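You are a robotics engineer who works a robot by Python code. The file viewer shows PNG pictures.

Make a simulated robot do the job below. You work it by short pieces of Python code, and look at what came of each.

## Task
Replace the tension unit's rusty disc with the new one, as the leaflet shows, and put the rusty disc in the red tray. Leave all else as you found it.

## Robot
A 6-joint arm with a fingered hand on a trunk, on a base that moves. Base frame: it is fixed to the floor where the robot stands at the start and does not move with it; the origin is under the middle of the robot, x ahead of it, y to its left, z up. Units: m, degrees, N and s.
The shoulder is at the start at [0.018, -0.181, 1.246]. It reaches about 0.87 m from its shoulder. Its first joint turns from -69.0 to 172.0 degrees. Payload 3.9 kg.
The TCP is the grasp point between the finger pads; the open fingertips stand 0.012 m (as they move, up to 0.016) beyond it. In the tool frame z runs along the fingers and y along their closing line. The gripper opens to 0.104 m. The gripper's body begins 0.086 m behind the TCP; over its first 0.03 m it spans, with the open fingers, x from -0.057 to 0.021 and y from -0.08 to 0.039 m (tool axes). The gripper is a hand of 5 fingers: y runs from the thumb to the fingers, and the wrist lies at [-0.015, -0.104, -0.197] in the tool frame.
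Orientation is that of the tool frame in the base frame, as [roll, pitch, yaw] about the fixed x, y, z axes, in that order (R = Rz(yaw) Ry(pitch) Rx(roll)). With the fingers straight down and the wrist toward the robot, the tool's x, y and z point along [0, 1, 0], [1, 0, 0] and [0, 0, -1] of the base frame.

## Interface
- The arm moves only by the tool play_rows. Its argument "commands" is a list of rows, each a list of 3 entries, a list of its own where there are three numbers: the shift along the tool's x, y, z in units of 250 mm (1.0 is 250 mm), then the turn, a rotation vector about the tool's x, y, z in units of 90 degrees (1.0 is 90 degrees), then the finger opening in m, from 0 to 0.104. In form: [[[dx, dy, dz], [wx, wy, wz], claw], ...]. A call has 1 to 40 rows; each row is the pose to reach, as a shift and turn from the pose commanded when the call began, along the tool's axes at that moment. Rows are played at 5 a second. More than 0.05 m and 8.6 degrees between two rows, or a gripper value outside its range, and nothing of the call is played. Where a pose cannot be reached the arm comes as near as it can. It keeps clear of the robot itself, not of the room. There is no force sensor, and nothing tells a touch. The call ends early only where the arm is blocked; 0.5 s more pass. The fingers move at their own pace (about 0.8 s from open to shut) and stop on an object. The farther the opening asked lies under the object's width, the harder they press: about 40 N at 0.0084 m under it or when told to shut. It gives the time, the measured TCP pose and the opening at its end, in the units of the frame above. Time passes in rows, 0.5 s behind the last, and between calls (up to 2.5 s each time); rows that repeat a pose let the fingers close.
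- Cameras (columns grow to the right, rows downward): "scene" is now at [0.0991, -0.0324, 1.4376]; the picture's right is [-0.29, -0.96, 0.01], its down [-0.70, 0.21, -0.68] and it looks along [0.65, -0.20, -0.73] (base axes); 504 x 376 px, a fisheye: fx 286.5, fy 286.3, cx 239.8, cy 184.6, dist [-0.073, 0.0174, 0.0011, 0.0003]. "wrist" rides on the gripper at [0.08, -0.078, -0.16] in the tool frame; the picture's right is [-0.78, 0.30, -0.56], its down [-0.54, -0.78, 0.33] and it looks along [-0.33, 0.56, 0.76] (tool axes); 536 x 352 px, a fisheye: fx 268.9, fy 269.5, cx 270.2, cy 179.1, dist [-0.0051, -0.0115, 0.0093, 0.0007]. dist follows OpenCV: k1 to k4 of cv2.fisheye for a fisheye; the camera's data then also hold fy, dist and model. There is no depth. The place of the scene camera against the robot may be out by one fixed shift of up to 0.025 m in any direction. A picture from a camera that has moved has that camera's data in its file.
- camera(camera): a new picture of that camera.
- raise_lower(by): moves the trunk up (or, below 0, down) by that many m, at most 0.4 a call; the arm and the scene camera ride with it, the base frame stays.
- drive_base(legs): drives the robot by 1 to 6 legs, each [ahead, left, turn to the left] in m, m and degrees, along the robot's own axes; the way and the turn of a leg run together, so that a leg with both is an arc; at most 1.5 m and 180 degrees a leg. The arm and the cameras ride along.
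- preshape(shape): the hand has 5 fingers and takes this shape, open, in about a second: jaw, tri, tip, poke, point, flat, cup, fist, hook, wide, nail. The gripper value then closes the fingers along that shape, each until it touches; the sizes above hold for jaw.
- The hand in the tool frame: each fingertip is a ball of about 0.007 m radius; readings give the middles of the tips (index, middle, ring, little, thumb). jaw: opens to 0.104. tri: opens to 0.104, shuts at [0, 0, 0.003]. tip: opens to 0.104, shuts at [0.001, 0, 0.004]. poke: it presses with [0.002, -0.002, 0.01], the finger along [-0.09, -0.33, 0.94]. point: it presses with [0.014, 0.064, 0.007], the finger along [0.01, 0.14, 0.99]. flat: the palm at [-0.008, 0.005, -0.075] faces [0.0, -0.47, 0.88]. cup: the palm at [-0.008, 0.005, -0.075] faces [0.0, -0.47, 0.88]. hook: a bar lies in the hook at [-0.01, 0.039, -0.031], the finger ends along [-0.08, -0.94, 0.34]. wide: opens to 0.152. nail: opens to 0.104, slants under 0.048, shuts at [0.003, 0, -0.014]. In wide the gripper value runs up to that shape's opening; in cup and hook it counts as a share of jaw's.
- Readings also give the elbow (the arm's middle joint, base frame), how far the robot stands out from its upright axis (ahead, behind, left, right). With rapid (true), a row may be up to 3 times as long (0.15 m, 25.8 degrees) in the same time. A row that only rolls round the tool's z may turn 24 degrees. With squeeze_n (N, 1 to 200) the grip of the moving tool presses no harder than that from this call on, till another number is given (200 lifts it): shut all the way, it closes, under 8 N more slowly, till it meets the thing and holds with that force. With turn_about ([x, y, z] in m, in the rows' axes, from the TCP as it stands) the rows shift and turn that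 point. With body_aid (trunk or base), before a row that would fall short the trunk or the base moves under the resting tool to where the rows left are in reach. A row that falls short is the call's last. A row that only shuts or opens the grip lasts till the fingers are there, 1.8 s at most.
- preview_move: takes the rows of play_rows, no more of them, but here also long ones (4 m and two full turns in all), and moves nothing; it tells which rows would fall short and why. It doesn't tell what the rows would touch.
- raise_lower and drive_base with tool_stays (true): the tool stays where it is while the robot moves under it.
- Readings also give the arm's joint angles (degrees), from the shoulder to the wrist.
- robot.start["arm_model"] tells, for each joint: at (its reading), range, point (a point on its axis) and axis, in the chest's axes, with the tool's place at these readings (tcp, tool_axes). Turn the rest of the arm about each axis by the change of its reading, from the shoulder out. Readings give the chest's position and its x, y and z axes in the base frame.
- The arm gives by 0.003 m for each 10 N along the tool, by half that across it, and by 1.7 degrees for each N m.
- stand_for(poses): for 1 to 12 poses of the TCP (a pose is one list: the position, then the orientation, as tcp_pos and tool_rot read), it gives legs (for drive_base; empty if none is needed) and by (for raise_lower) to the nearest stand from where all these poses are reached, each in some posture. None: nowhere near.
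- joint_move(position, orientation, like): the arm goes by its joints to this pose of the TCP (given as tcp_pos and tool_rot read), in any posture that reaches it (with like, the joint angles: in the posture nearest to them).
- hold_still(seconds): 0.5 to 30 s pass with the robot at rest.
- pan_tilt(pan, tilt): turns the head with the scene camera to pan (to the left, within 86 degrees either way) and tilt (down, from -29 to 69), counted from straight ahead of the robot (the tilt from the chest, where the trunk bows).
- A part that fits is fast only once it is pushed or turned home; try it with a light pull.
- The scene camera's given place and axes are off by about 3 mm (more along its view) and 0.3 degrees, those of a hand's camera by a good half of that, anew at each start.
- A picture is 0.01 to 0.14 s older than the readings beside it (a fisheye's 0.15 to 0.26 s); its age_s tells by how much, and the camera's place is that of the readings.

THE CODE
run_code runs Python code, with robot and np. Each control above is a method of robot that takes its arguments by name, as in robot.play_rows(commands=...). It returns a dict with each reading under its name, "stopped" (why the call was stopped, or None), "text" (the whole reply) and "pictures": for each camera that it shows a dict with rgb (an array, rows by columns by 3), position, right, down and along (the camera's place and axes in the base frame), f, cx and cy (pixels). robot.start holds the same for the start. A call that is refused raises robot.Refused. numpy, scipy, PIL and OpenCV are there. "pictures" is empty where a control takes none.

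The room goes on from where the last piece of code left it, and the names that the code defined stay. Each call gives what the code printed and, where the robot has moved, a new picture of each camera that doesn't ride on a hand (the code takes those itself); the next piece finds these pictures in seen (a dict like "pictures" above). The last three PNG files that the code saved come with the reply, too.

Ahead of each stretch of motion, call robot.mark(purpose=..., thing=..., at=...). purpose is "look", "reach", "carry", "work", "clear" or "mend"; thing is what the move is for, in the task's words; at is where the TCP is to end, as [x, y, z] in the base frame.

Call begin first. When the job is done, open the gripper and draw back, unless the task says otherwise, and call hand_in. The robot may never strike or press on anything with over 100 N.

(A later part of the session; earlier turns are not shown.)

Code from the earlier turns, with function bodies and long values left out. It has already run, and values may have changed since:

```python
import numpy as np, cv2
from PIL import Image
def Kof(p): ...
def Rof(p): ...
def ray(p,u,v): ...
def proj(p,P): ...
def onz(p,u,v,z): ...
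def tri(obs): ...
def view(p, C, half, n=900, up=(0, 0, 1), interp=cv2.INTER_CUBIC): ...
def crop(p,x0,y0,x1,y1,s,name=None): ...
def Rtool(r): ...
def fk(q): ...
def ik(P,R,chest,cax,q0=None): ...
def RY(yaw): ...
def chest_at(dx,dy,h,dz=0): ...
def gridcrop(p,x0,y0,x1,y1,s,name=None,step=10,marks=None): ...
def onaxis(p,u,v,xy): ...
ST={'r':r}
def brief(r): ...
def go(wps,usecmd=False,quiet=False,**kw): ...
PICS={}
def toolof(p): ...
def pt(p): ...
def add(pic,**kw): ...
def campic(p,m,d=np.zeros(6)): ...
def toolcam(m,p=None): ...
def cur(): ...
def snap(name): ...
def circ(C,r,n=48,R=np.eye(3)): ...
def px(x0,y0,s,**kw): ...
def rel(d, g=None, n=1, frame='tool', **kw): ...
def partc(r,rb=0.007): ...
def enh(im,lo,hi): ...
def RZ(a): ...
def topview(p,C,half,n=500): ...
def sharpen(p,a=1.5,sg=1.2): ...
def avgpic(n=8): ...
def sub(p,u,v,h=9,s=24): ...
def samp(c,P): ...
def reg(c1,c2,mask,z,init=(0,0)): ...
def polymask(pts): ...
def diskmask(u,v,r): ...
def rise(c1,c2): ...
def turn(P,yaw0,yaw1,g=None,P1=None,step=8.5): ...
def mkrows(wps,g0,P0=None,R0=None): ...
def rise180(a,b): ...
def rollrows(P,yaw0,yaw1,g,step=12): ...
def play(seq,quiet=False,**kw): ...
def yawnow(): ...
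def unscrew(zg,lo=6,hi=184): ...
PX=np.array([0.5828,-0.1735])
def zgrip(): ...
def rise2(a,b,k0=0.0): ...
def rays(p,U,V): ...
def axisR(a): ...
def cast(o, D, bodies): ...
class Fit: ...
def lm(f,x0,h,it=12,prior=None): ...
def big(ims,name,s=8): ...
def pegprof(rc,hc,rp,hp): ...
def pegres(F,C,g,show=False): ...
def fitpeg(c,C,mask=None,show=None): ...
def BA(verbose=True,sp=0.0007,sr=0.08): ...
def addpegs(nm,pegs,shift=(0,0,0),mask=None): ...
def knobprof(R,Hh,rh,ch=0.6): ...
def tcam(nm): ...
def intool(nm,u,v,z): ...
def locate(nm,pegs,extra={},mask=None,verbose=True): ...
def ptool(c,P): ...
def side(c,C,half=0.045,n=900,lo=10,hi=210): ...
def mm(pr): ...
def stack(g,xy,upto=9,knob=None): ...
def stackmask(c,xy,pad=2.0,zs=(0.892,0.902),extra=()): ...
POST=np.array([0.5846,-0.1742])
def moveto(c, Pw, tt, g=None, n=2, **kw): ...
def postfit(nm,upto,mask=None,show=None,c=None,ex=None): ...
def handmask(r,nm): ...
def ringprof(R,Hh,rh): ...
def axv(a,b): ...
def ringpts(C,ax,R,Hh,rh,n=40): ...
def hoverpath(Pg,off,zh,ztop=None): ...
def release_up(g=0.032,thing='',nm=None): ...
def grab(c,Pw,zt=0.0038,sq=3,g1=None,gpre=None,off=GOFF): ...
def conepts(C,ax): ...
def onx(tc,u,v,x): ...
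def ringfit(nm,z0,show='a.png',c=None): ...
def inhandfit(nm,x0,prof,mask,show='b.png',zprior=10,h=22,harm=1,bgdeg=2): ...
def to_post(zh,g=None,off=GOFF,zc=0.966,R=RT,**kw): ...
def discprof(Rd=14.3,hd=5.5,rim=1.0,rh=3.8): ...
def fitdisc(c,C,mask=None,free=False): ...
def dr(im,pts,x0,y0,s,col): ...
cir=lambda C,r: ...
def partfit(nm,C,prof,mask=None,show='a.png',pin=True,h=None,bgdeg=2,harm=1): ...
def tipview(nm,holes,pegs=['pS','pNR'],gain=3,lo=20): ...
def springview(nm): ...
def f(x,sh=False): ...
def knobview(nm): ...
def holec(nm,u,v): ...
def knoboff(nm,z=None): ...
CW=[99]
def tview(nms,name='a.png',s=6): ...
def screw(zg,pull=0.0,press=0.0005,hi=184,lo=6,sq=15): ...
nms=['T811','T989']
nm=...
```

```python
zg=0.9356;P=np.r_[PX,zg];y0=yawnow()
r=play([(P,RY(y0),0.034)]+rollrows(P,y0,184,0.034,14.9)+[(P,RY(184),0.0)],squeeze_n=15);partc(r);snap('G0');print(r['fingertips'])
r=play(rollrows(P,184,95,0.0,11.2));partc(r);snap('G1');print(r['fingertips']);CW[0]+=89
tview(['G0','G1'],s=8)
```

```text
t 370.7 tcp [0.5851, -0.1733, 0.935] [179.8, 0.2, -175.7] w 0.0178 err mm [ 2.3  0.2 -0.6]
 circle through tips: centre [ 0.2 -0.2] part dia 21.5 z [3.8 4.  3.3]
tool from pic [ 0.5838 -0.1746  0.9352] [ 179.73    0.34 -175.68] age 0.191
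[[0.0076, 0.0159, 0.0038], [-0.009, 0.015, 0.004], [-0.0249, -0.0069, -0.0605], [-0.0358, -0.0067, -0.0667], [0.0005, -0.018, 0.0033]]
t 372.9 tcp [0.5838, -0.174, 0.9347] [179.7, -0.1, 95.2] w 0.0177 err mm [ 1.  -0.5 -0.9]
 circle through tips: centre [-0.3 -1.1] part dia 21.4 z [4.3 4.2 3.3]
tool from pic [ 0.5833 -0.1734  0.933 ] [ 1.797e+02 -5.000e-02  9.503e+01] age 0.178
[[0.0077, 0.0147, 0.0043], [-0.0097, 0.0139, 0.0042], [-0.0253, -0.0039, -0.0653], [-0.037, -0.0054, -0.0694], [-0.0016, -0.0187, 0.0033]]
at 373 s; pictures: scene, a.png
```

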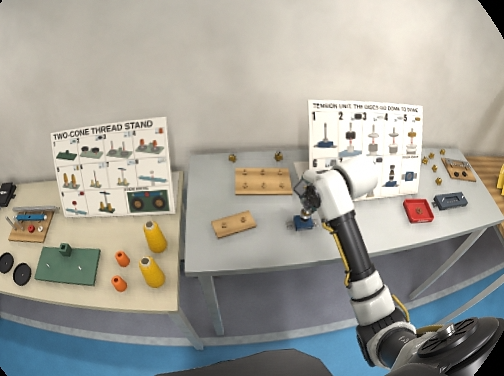

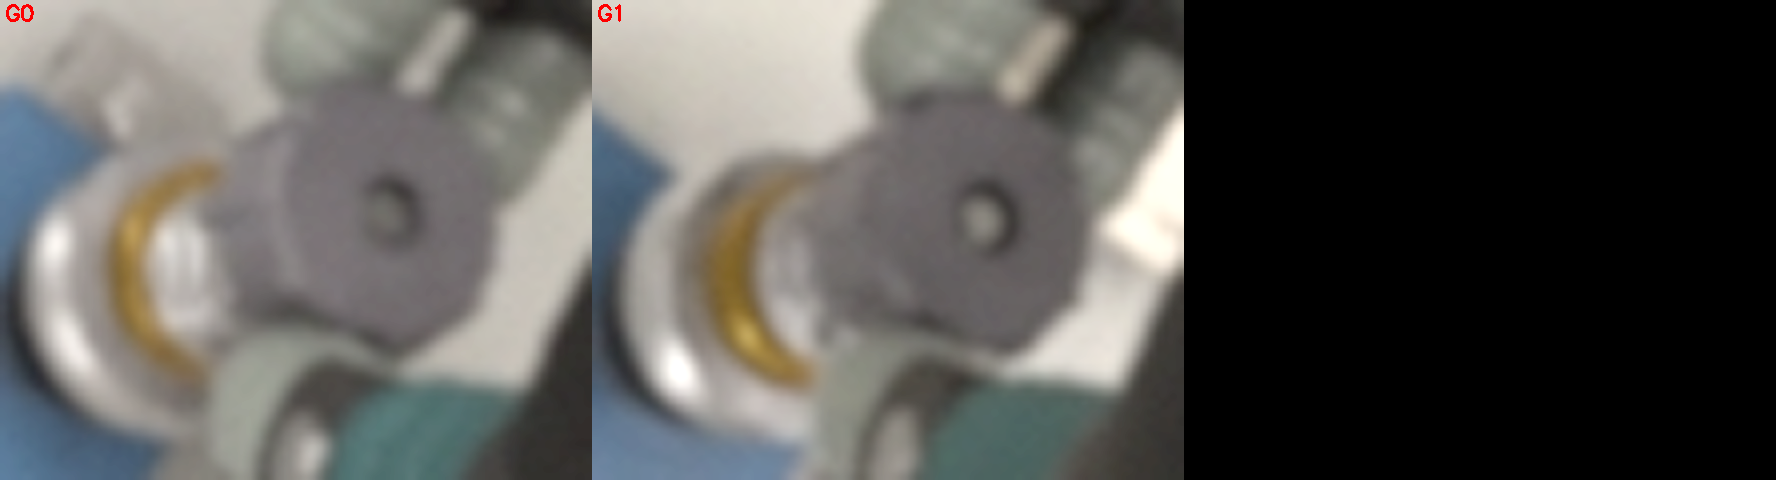

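```python
from scipy.ndimage import map_coordinates,gaussian_filter1d
def flute(nm,zt=-0.0018):
    p=PICS[nm];tc=tcam(nm);g=p['rgb'].astype(float).mean(2)
    # hole centre from the dark ring round the tip
    best=None
    for u in np.arange(260,272,0.25):
        for v in np.arange(220,232,0.25):
            a=np.linspace(0,2*np.pi,16,endpoint=False);s=map_coordinates(g,[v+3.7*np.sin(a),u+3.3*np.cos(a)],order=1).mean()-map_coordinates(g,[v+6.5*np.sin(a),u+6*np.cos(a)],order=1).mean()
            if best is None or s<best[0]: best=(s,u,v)
    T=onz(tc,best[1],best[2],zt);A=np.arange(140,275,2.);Rr=np.arange(8,16,0.1)
    pts=np.array([[proj(tc,T+np.array([np.cos(np.radians(a)),np.sin(np.radians(a)),0])*r*1e-3) for r in Rr] for a in A])
    I=map_coordinates(g,[pts[...,1],pts[...,0]],order=3);inn=np.median(I[:,:10]);out=I[:,-10:].mean(1)
    N=(I-inn)/np.maximum(out[:,None]-inn,10);e=Rr[0]+np.clip(1-N,0,1).sum(1)*0.1
    return A,e,out-inn,N,T
def fplot(nms,name='b.png'):
    im=np.full((150*len(nms),900,3),255,np.uint8)
    for i,nm in enumerate(nms):
        A,e,con,N,T=flute(nm);print(nm,(T*1e3).round(1))
        for a in range(140,275,10): cv2.line(im,(int((a-140)*6.5),i*150),(int((a-140)*6.5),i*150+150),(220,220,220),1);cv2.putText(im,str(a),(int((a-140)*6.5),i*150+145),0,.4,(0,0,0),1)
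        for a,r_,k in zip(A,e,con):
            if k>25: cv2.circle(im,(int((a-140)*6.5),int(i*150+75-(r_-12)*50)),3,(200,0,0),-1)
        cv2.putText(im,nm,(5,i*150+20),0,.6,(0,0,255),2)
    Image.fromarray(im).save(name)
fplot(['T1523','T1701','G0','G1'])
```

```text
T1523 [-3.2  6.  -1.8]
T1701 [-1.5  5.5 -1.8]
G0 [-0.4  1.7 -1.8]
G1 [-0.7  1.5 -1.8]
at 373 s; pictures: b.png
```

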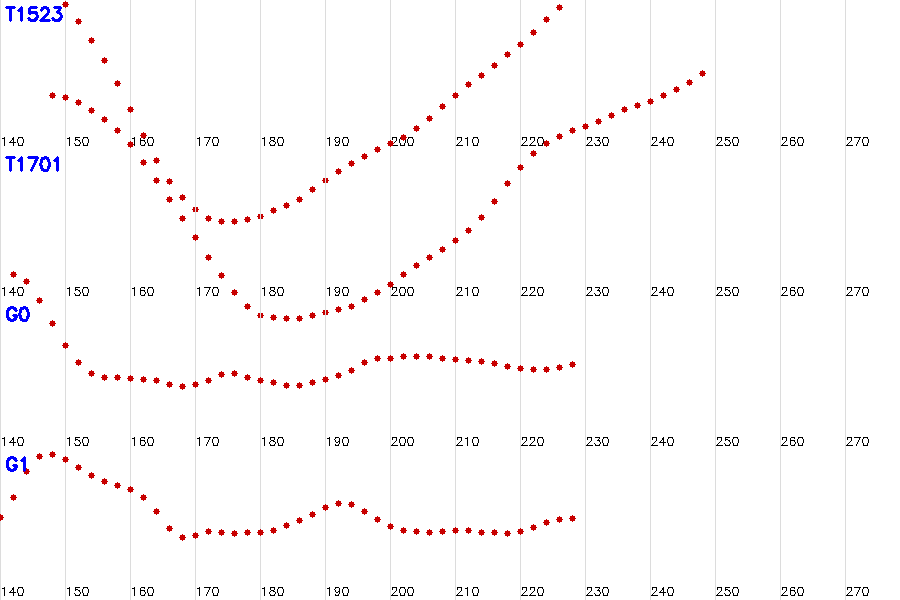

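```python
def twist(r):
    t=np.array(r['fingertips'])*1e3;f=(t[0]+t[1])/2;d=f-t[4];return round(float(np.degrees(np.arctan2(d[0],d[1]))),1)
for nm in ['U1','U811','U1167','U1523','Kj','T99','T277','T455','T633','T811','T989','T1167','T1345','T1523','T1701','G0','G1']:
    r_=PICS[nm]['r'];t=np.array(r_['fingertips'])*1e3;print(nm,t[[0,1,4]].round(1).tolist(),'twist',twist(r_),r_['tool_rot'])
for nm in ['A','A2','B','C','D','E','F','G','H','I','J','K','L','M','N','O']:
    r_=PICS[nm]['r'];print(nm,r_['tcp_pos'],r_['tool_rot'],r_['grip_width'],twist(r_))
```

```text
U1 [[8.5, 15.5, 4.1], [-8.9, 11.2, 2.7], [-2.0, -16.8, 2.9]] twist 3.4 [-180.0, 1.0, -175.8]
U811 [[8.5, 15.5, 4.1], [-10.2, 11.5, 2.7], [-1.7, -18.3, 2.4]] twist 1.5 [179.8, 0.8, -175.7]
U1167 [[8.0, 16.0, 4.4], [-9.8, 12.5, 3.2], [-0.8, -17.2, 2.6]] twist -0.2 [179.9, 0.6, -175.9]
U1523 [[9.0, 15.0, 4.2], [-8.7, 14.2, 3.7], [-1.0, -17.9, 3.3]] twist 2.0 [180.0, 0.6, -175.7]
Kj [[8.6, 12.5, 4.2], [-8.6, 12.4, 4.5], [0.2, -18.7, 3.0]] twist -0.4 [179.7, 0.2, 105.3]
T99 [[8.3, 11.2, 4.2], [-10.6, 11.7, 4.3], [-1.4, -19.9, 3.4]] twist 0.5 [-179.9, -0.3, 6.6]
T277 [[10.3, 14.8, 5.2], [-9.1, 14.2, 3.0], [0.0, -16.3, 3.3]] twist 1.1 [179.8, -0.2, 6.4]
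T455 [[8.9, 15.6, 4.3], [-9.9, 13.1, 2.9], [0.0, -16.3, 3.3]] twist -0.9 [-180.0, -0.3, 6.5]
T633 [[9.1, 14.0, 3.8], [-8.3, 14.0, 2.5], [0.8, -18.3, 3.0]] twist -0.7 [179.9, -0.4, 6.4]
T811 [[8.2, 15.3, 4.6], [-10.8, 14.3, 2.8], [-1.0, -17.3, 2.3]] twist -0.5 [180.0, -0.5, 6.1]
T989 [[9.3, 13.6, 4.0], [-9.5, 13.4, 3.8], [-0.9, -18.3, 3.7]] twist 1.4 [179.9, -0.2, 6.4]
T1167 [[8.9, 14.6, 4.5], [-9.8, 14.7, 3.7], [-0.9, -18.3, 3.7]] twist 0.8 [179.9, -0.4, 6.3]
T1345 [[8.9, 14.6, 4.5], [-10.8, 13.5, 2.5], [-0.4, -17.1, 2.4]] twist -1.0 [179.9, -0.3, 6.4]
T1523 [[9.2, 16.3, 3.7], [-8.8, 13.9, 2.6], [-0.4, -17.1, 2.4]] twist 1.1 [179.8, -0.6, 6.0]
T1701 [[8.2, 15.4, 4.0], [-9.5, 12.6, 3.1], [-0.7, -17.8, 3.1]] twist 0.1 [180.0, -0.4, 6.2]
G0 [[7.6, 15.9, 3.8], [-9.0, 15.0, 4.0], [0.5, -18.0, 3.3]] twist -2.1 [179.8, 0.2, -175.7]
G1 [[7.7, 14.7, 4.3], [-9.7, 13.9, 4.2], [-1.6, -18.7, 3.3]] twist 1.0 [179.7, -0.1, 95.2]
A [0.5865, -0.1701, 0.9674] [-180.0, -0.3, 104.9] 0.0494 -0.6
A2 [0.5865, -0.1701, 0.9674] [-180.0, -0.3, 104.9] 0.0494 -0.6
B [0.5813, -0.1735, 0.9348] [179.9, 0.2, 104.9] 0.0371 -0.3
C [0.5821, -0.1734, 0.9355] [180.0, 0.2, 104.9] 0.0197 1.5
D [0.5818, -0.1742, 0.9363] [-179.9, 0.1, 104.9] 0.0171 0.8
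E [0.5831, -0.1743, 0.938] [-179.8, 0.4, 145.0] 0.0162 -1.0
F [0.5794, -0.1748, 0.9346] [179.8, 0.2, 105.0] 0.0141 0.0
G [0.5806, -0.1749, 0.9373] [-179.9, 0.1, 105.0] 0.0129 -14.1
H [0.584, -0.1768, 0.9379] [-180.0, 0.5, 179.7] 0.0171 -9.9
I [0.5839, -0.1752, 0.9389] [-180.0, 0.2, 179.8] 0.0169 -10.7
J [0.5816, -0.1744, 0.9355] [179.9, 0.2, 9.8] 0.0376 -0.6
K [0.5813, -0.1749, 0.9351] [179.8, 0.1, 9.9] 0.0208 -0.4
L [0.585, -0.1731, 0.9369] [-180.0, 0.3, 179.9] 0.0165 0.6
M [0.5835, -0.1748, 0.954] [-179.9, 0.3, -179.9] 0.0 130.4
N [0.5822, -0.1744, 0.9354] [179.9, -0.2, 9.9] 0.0356 1.0
O [0.5848, -0.1724, 0.9374] [-180.0, 0.4, 179.9] 0.0166 3.8
at 373 s; pictures: none, as the robot has not moved
```

```python
P=ST['P'].copy()
r=play(rollrows(P,95,6,0.0,11.2));partc(r);snap('G2');print(r['fingertips'],'twist',twist(r));CW[0]+=89;print(CW)
tview(['T1523','T1701','G2'],s=6)
```

```text
t 374.9 tcp [0.5841, -0.1736, 0.9346] [179.9, -0.1, 6.7] w 0.0162 err mm [ 1.3 -0.1 -1. ]
 circle through tips: centre [-0.2 -1.2] part dia 21.7 z [4.8 4.2 2.7]
tool from pic [ 0.5853 -0.1753  0.9341] [ 1.7991e+02 -1.2000e-01  6.6100e+00] age 0.166
[[0.0093, 0.0139, 0.0048], [-0.0097, 0.0139, 0.0042], [-0.0253, -0.0039, -0.0653], [-0.037, -0.0054, -0.0694], [-0.0038, -0.0187, 0.0027]] twist 6.3
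[1879]
at 375 s; pictures: scene, a.png
```

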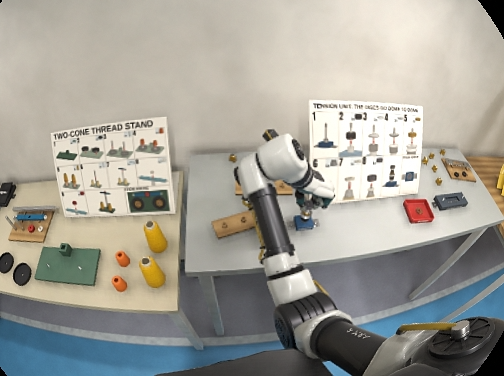

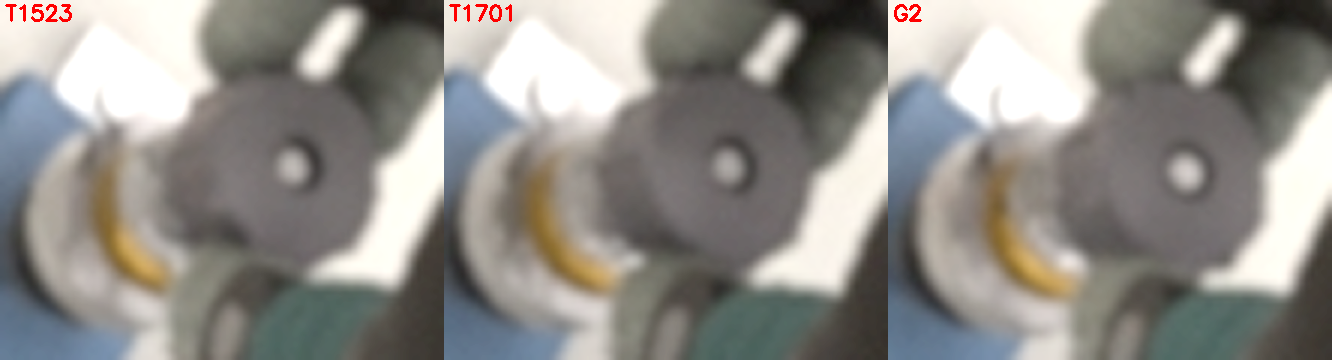

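```python
P=np.r_[PX,0.9352]
r=play([(P,RY(6),0.034)]+rollrows(P,6,46,0.034,14)+[(P,RY(46),0.0)]+rollrows(P,46,10,0.0,9),squeeze_n=15);partc(r);snap('G3');print(r['fingertips'],'twist',twist(r))
tview(['K','G2','G3'],s=6)
```

```text
t 378.9 tcp [0.5855, -0.1735, 0.9336] [-179.9, -0.1, 10.7] w 0.0177 err mm [ 2.7  0.  -1.6]
 circle through tips: centre [-3.7 -0.7] part dia 22.0 z [3.5 4.2 2.7]
tool from pic [ 0.5865 -0.1739  0.9326] [-1.7996e+02 -8.0000e-02  1.0570e+01] age 0.191
[[0.0085, 0.0125, 0.0035], [-0.0098, 0.0162, 0.0042], [-0.0257, -0.0058, -0.0626], [-0.0358, -0.0074, -0.0687], [-0.0038, -0.0187, 0.0027]] twist 5.4
at 379 s; pictures: scene, a.png
```

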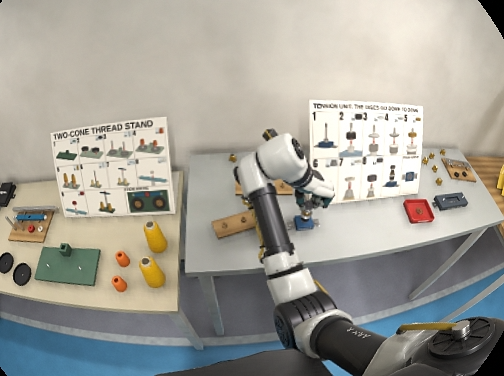

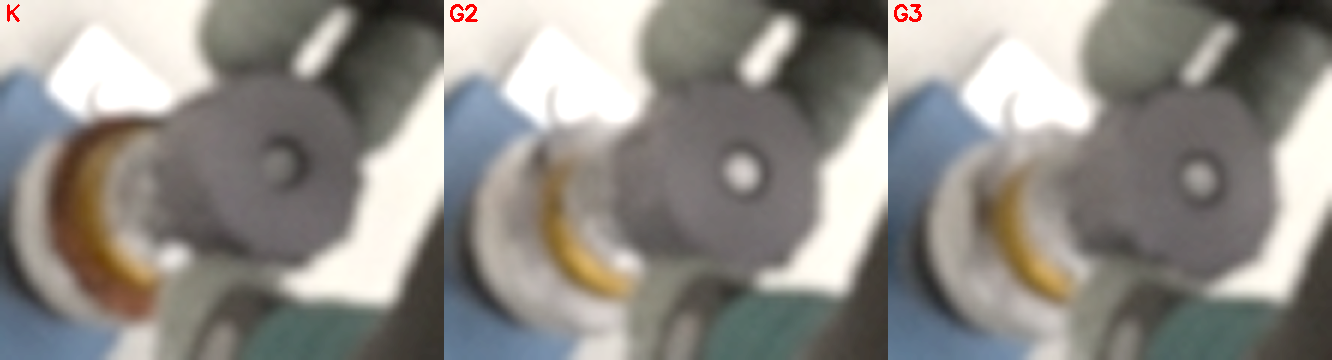

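```python
P=ST['P'].copy()
r=play([(P+[0,0,0.0035],RY(11.5),0.0)])
robot.mark(purpose='clear',thing='knob',at=[0.50,-0.18,1.03])
r=play([(P+[0,0,0.001],RY(12),0.038),(P+[0,0,0.012],RY(12),0.038),(P+[0,0,0.028],RY(18),0.040)]+[(P+np.array([0,0,0.028])+np.array([-0.085,-0.006,0.065])*(i/11),RY(18+87*i/11),0.04+0.05*i/11) for i in range(1,12)],squeeze_n=20)
print(r['grip_width'])
snap('Z1')
Image.fromarray(cv2.resize(PICS['Z1']['rgb'],None,fx=2,fy=2,interpolation=cv2.INTER_CUBIC)).save('a.png')
```

```text
t 379.4 tcp [0.5858, -0.1739, 0.936] [-179.7, 0.0, 11.9] w 0.0171 err mm [ 3.  -0.4 -2.7]
t 382.9 tcp [0.4959, -0.182, 1.0273] [179.9, 0.1, 105.2] w 0.0894 err mm [-1.9 -2.5 -0.9]
0.0894
tool from pic [ 0.4961 -0.1807  1.0258] [1.7972e+02 1.1000e-01 1.0516e+02] age 0.192
at 383 s; pictures: scene, a.png
```

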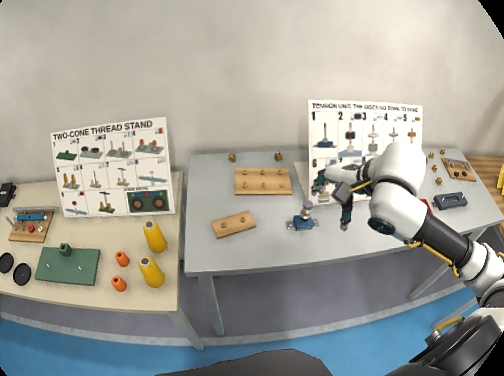

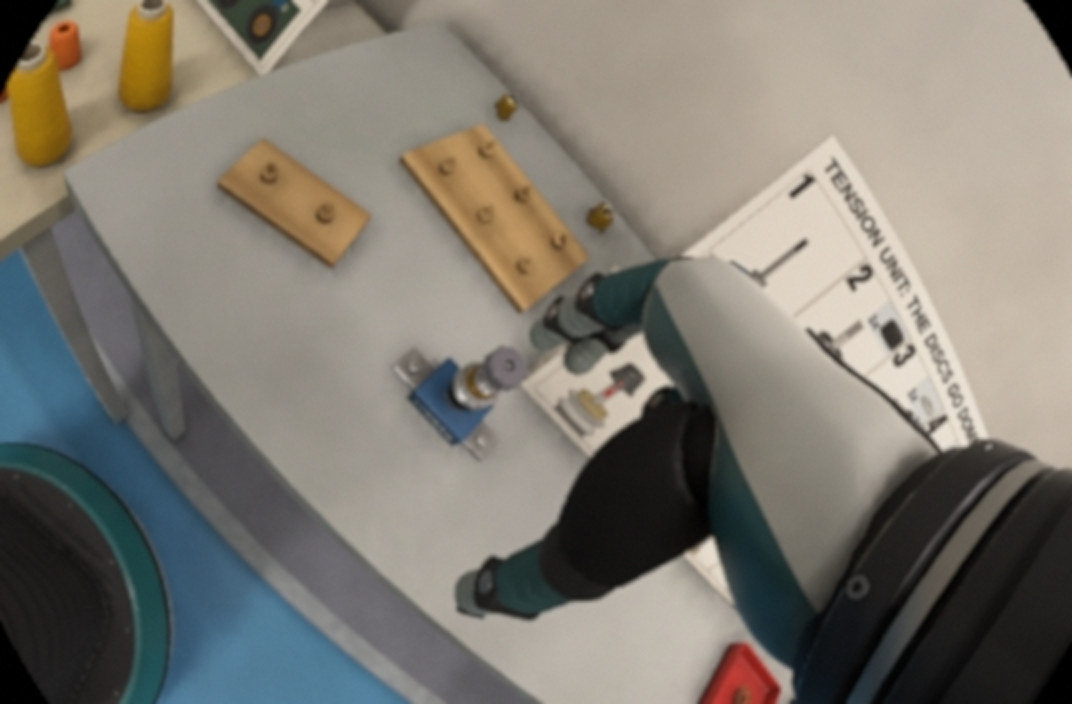

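```python
c=locate('Z1',['pS','pNR','pNL','pFL']);p=PICS['Z1']
x0,y0=215,165;im=crop(p,x0,y0,x0+60,y0+55,14);im2=im.copy()
for z,rr,col in [(0.9367,.012,(0,255,0)),(0.9083,.011,(0,0,255)),(0.903,.015,(255,0,0)),(0.891,.015,(0,255,255))]:
    dr(im2,[proj(c,q) for q in cir([*POST,z],rr)],x0,y0,14,col)
Image.fromarray(np.hstack([im,im2])).save('a.png')
crop(p,340,312,410,352,10,'b.png')
s0=robot.start['pictures']['scene']['rgb'];s1=seen['scene']['rgb']
Image.fromarray(np.vstack([cv2.resize(s0,None,fx=2,fy=2,interpolation=cv2.INTER_CUBIC),cv2.resize(s1,None,fx=2,fy=2,interpolation=cv2.INTER_CUBIC)])).save('c.png')
```

```text
locate Z1 [ 1.2 -1.7  1.1] [-0.01 -0.07 -0.01] res [ 0.   1.  -0.1 -0.2  0.  -0.1  0.9 -0.1] tool [ 0.4974 -0.1824  1.0269]
at 383 s; pictures: a.png, b.png, c.png
```

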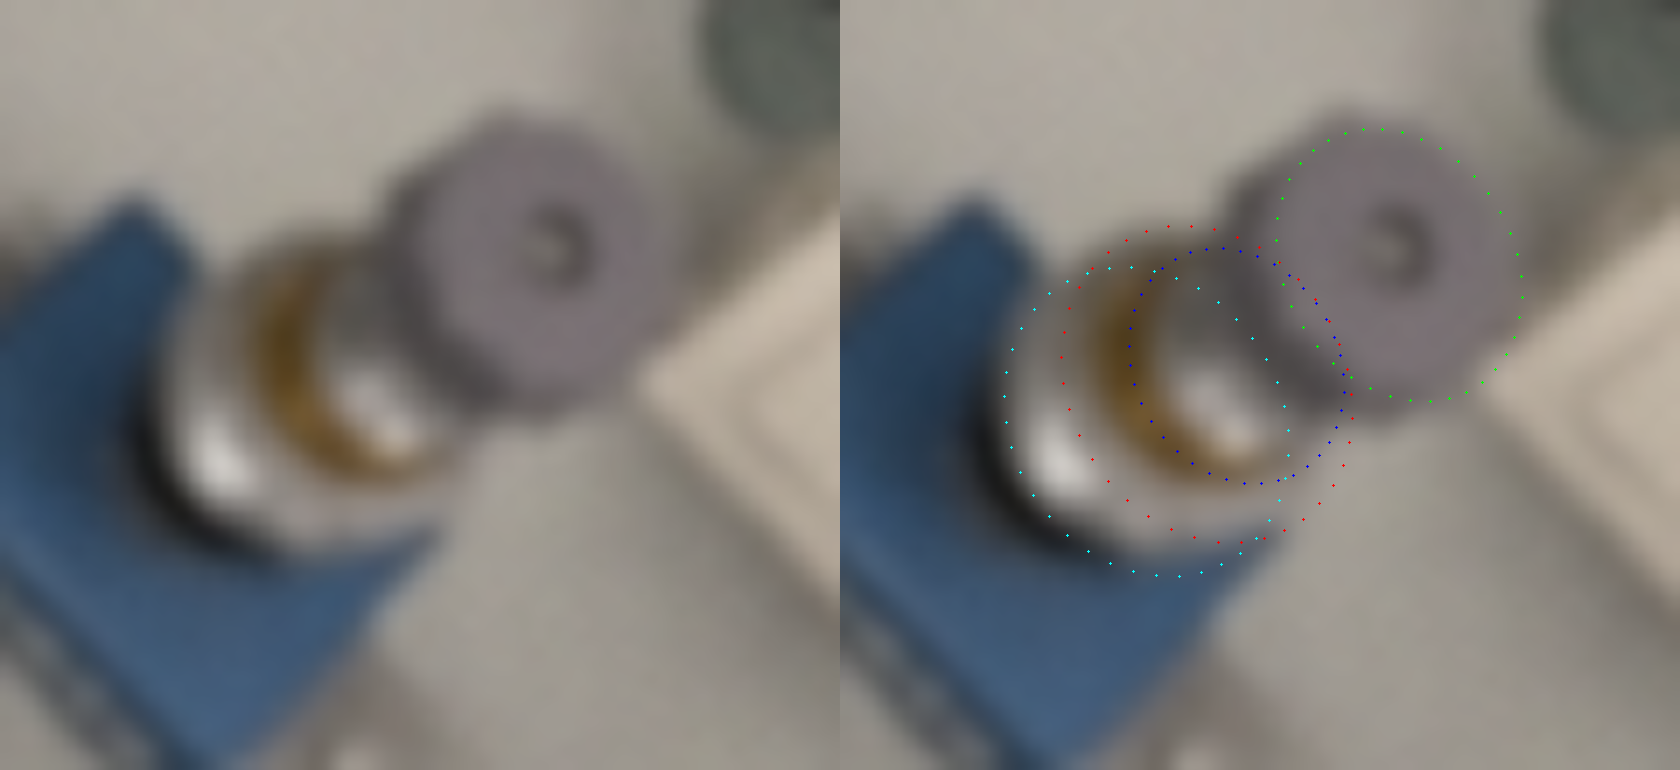

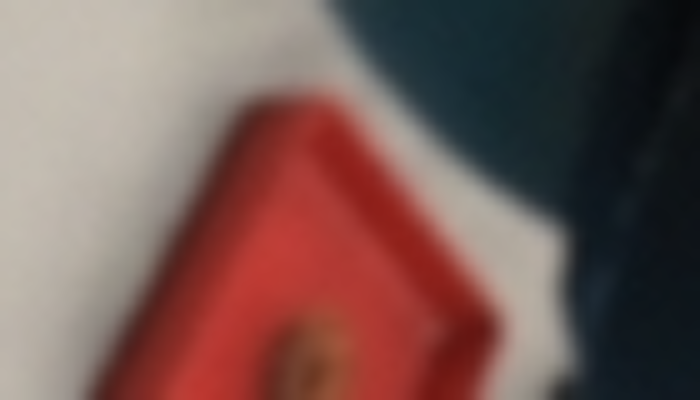

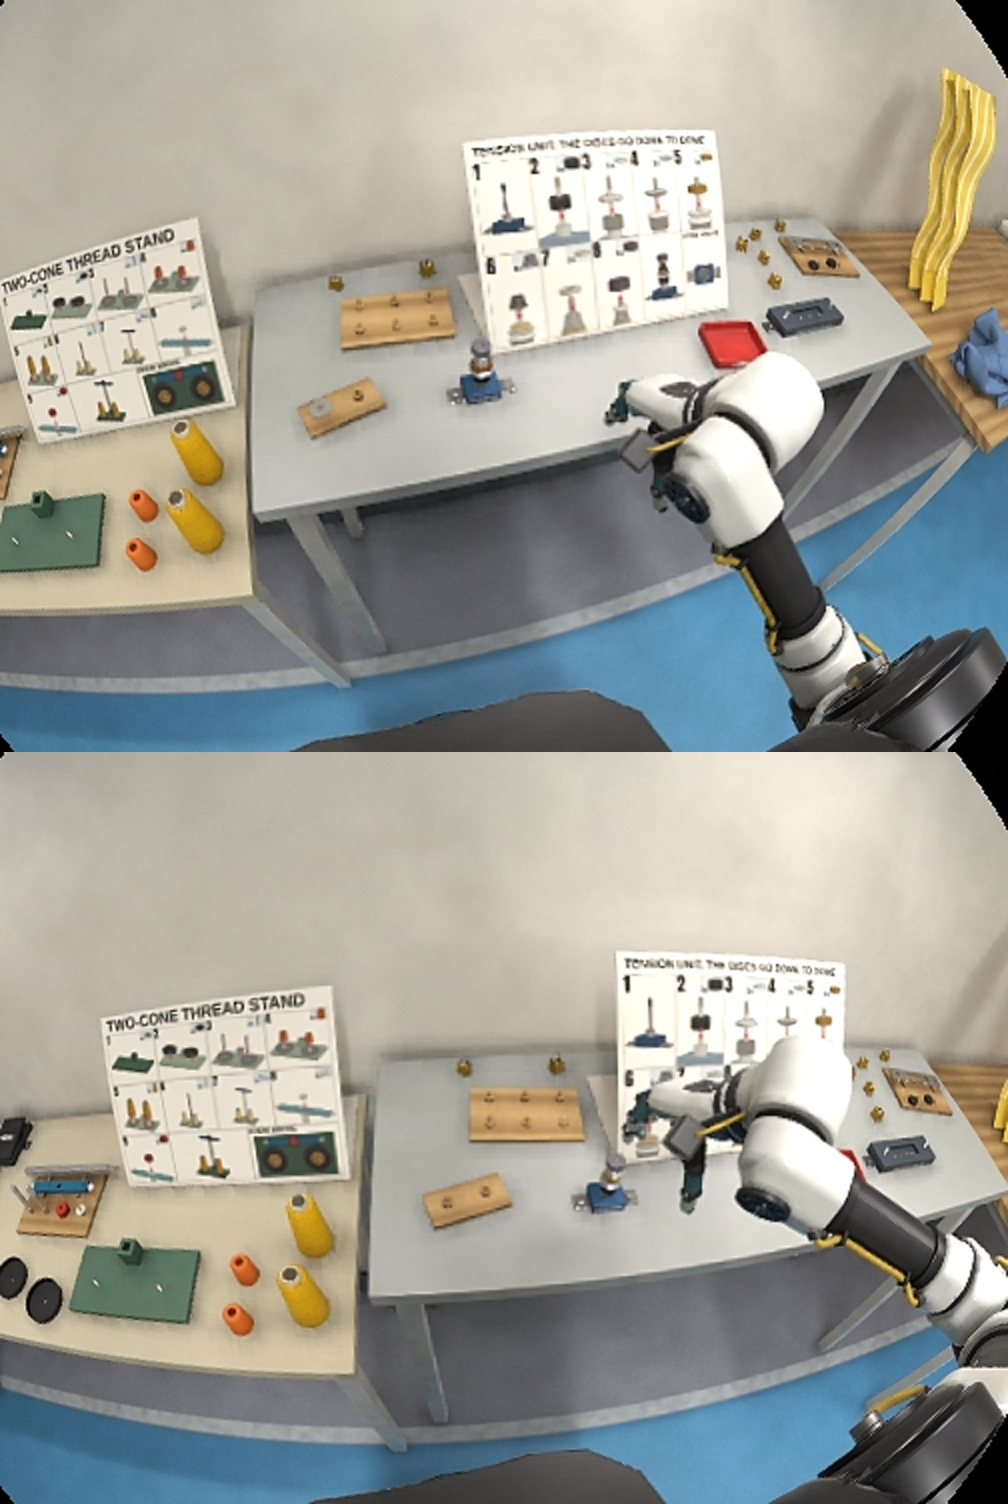

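Request:
hand_in()

```text
Handed in.
```

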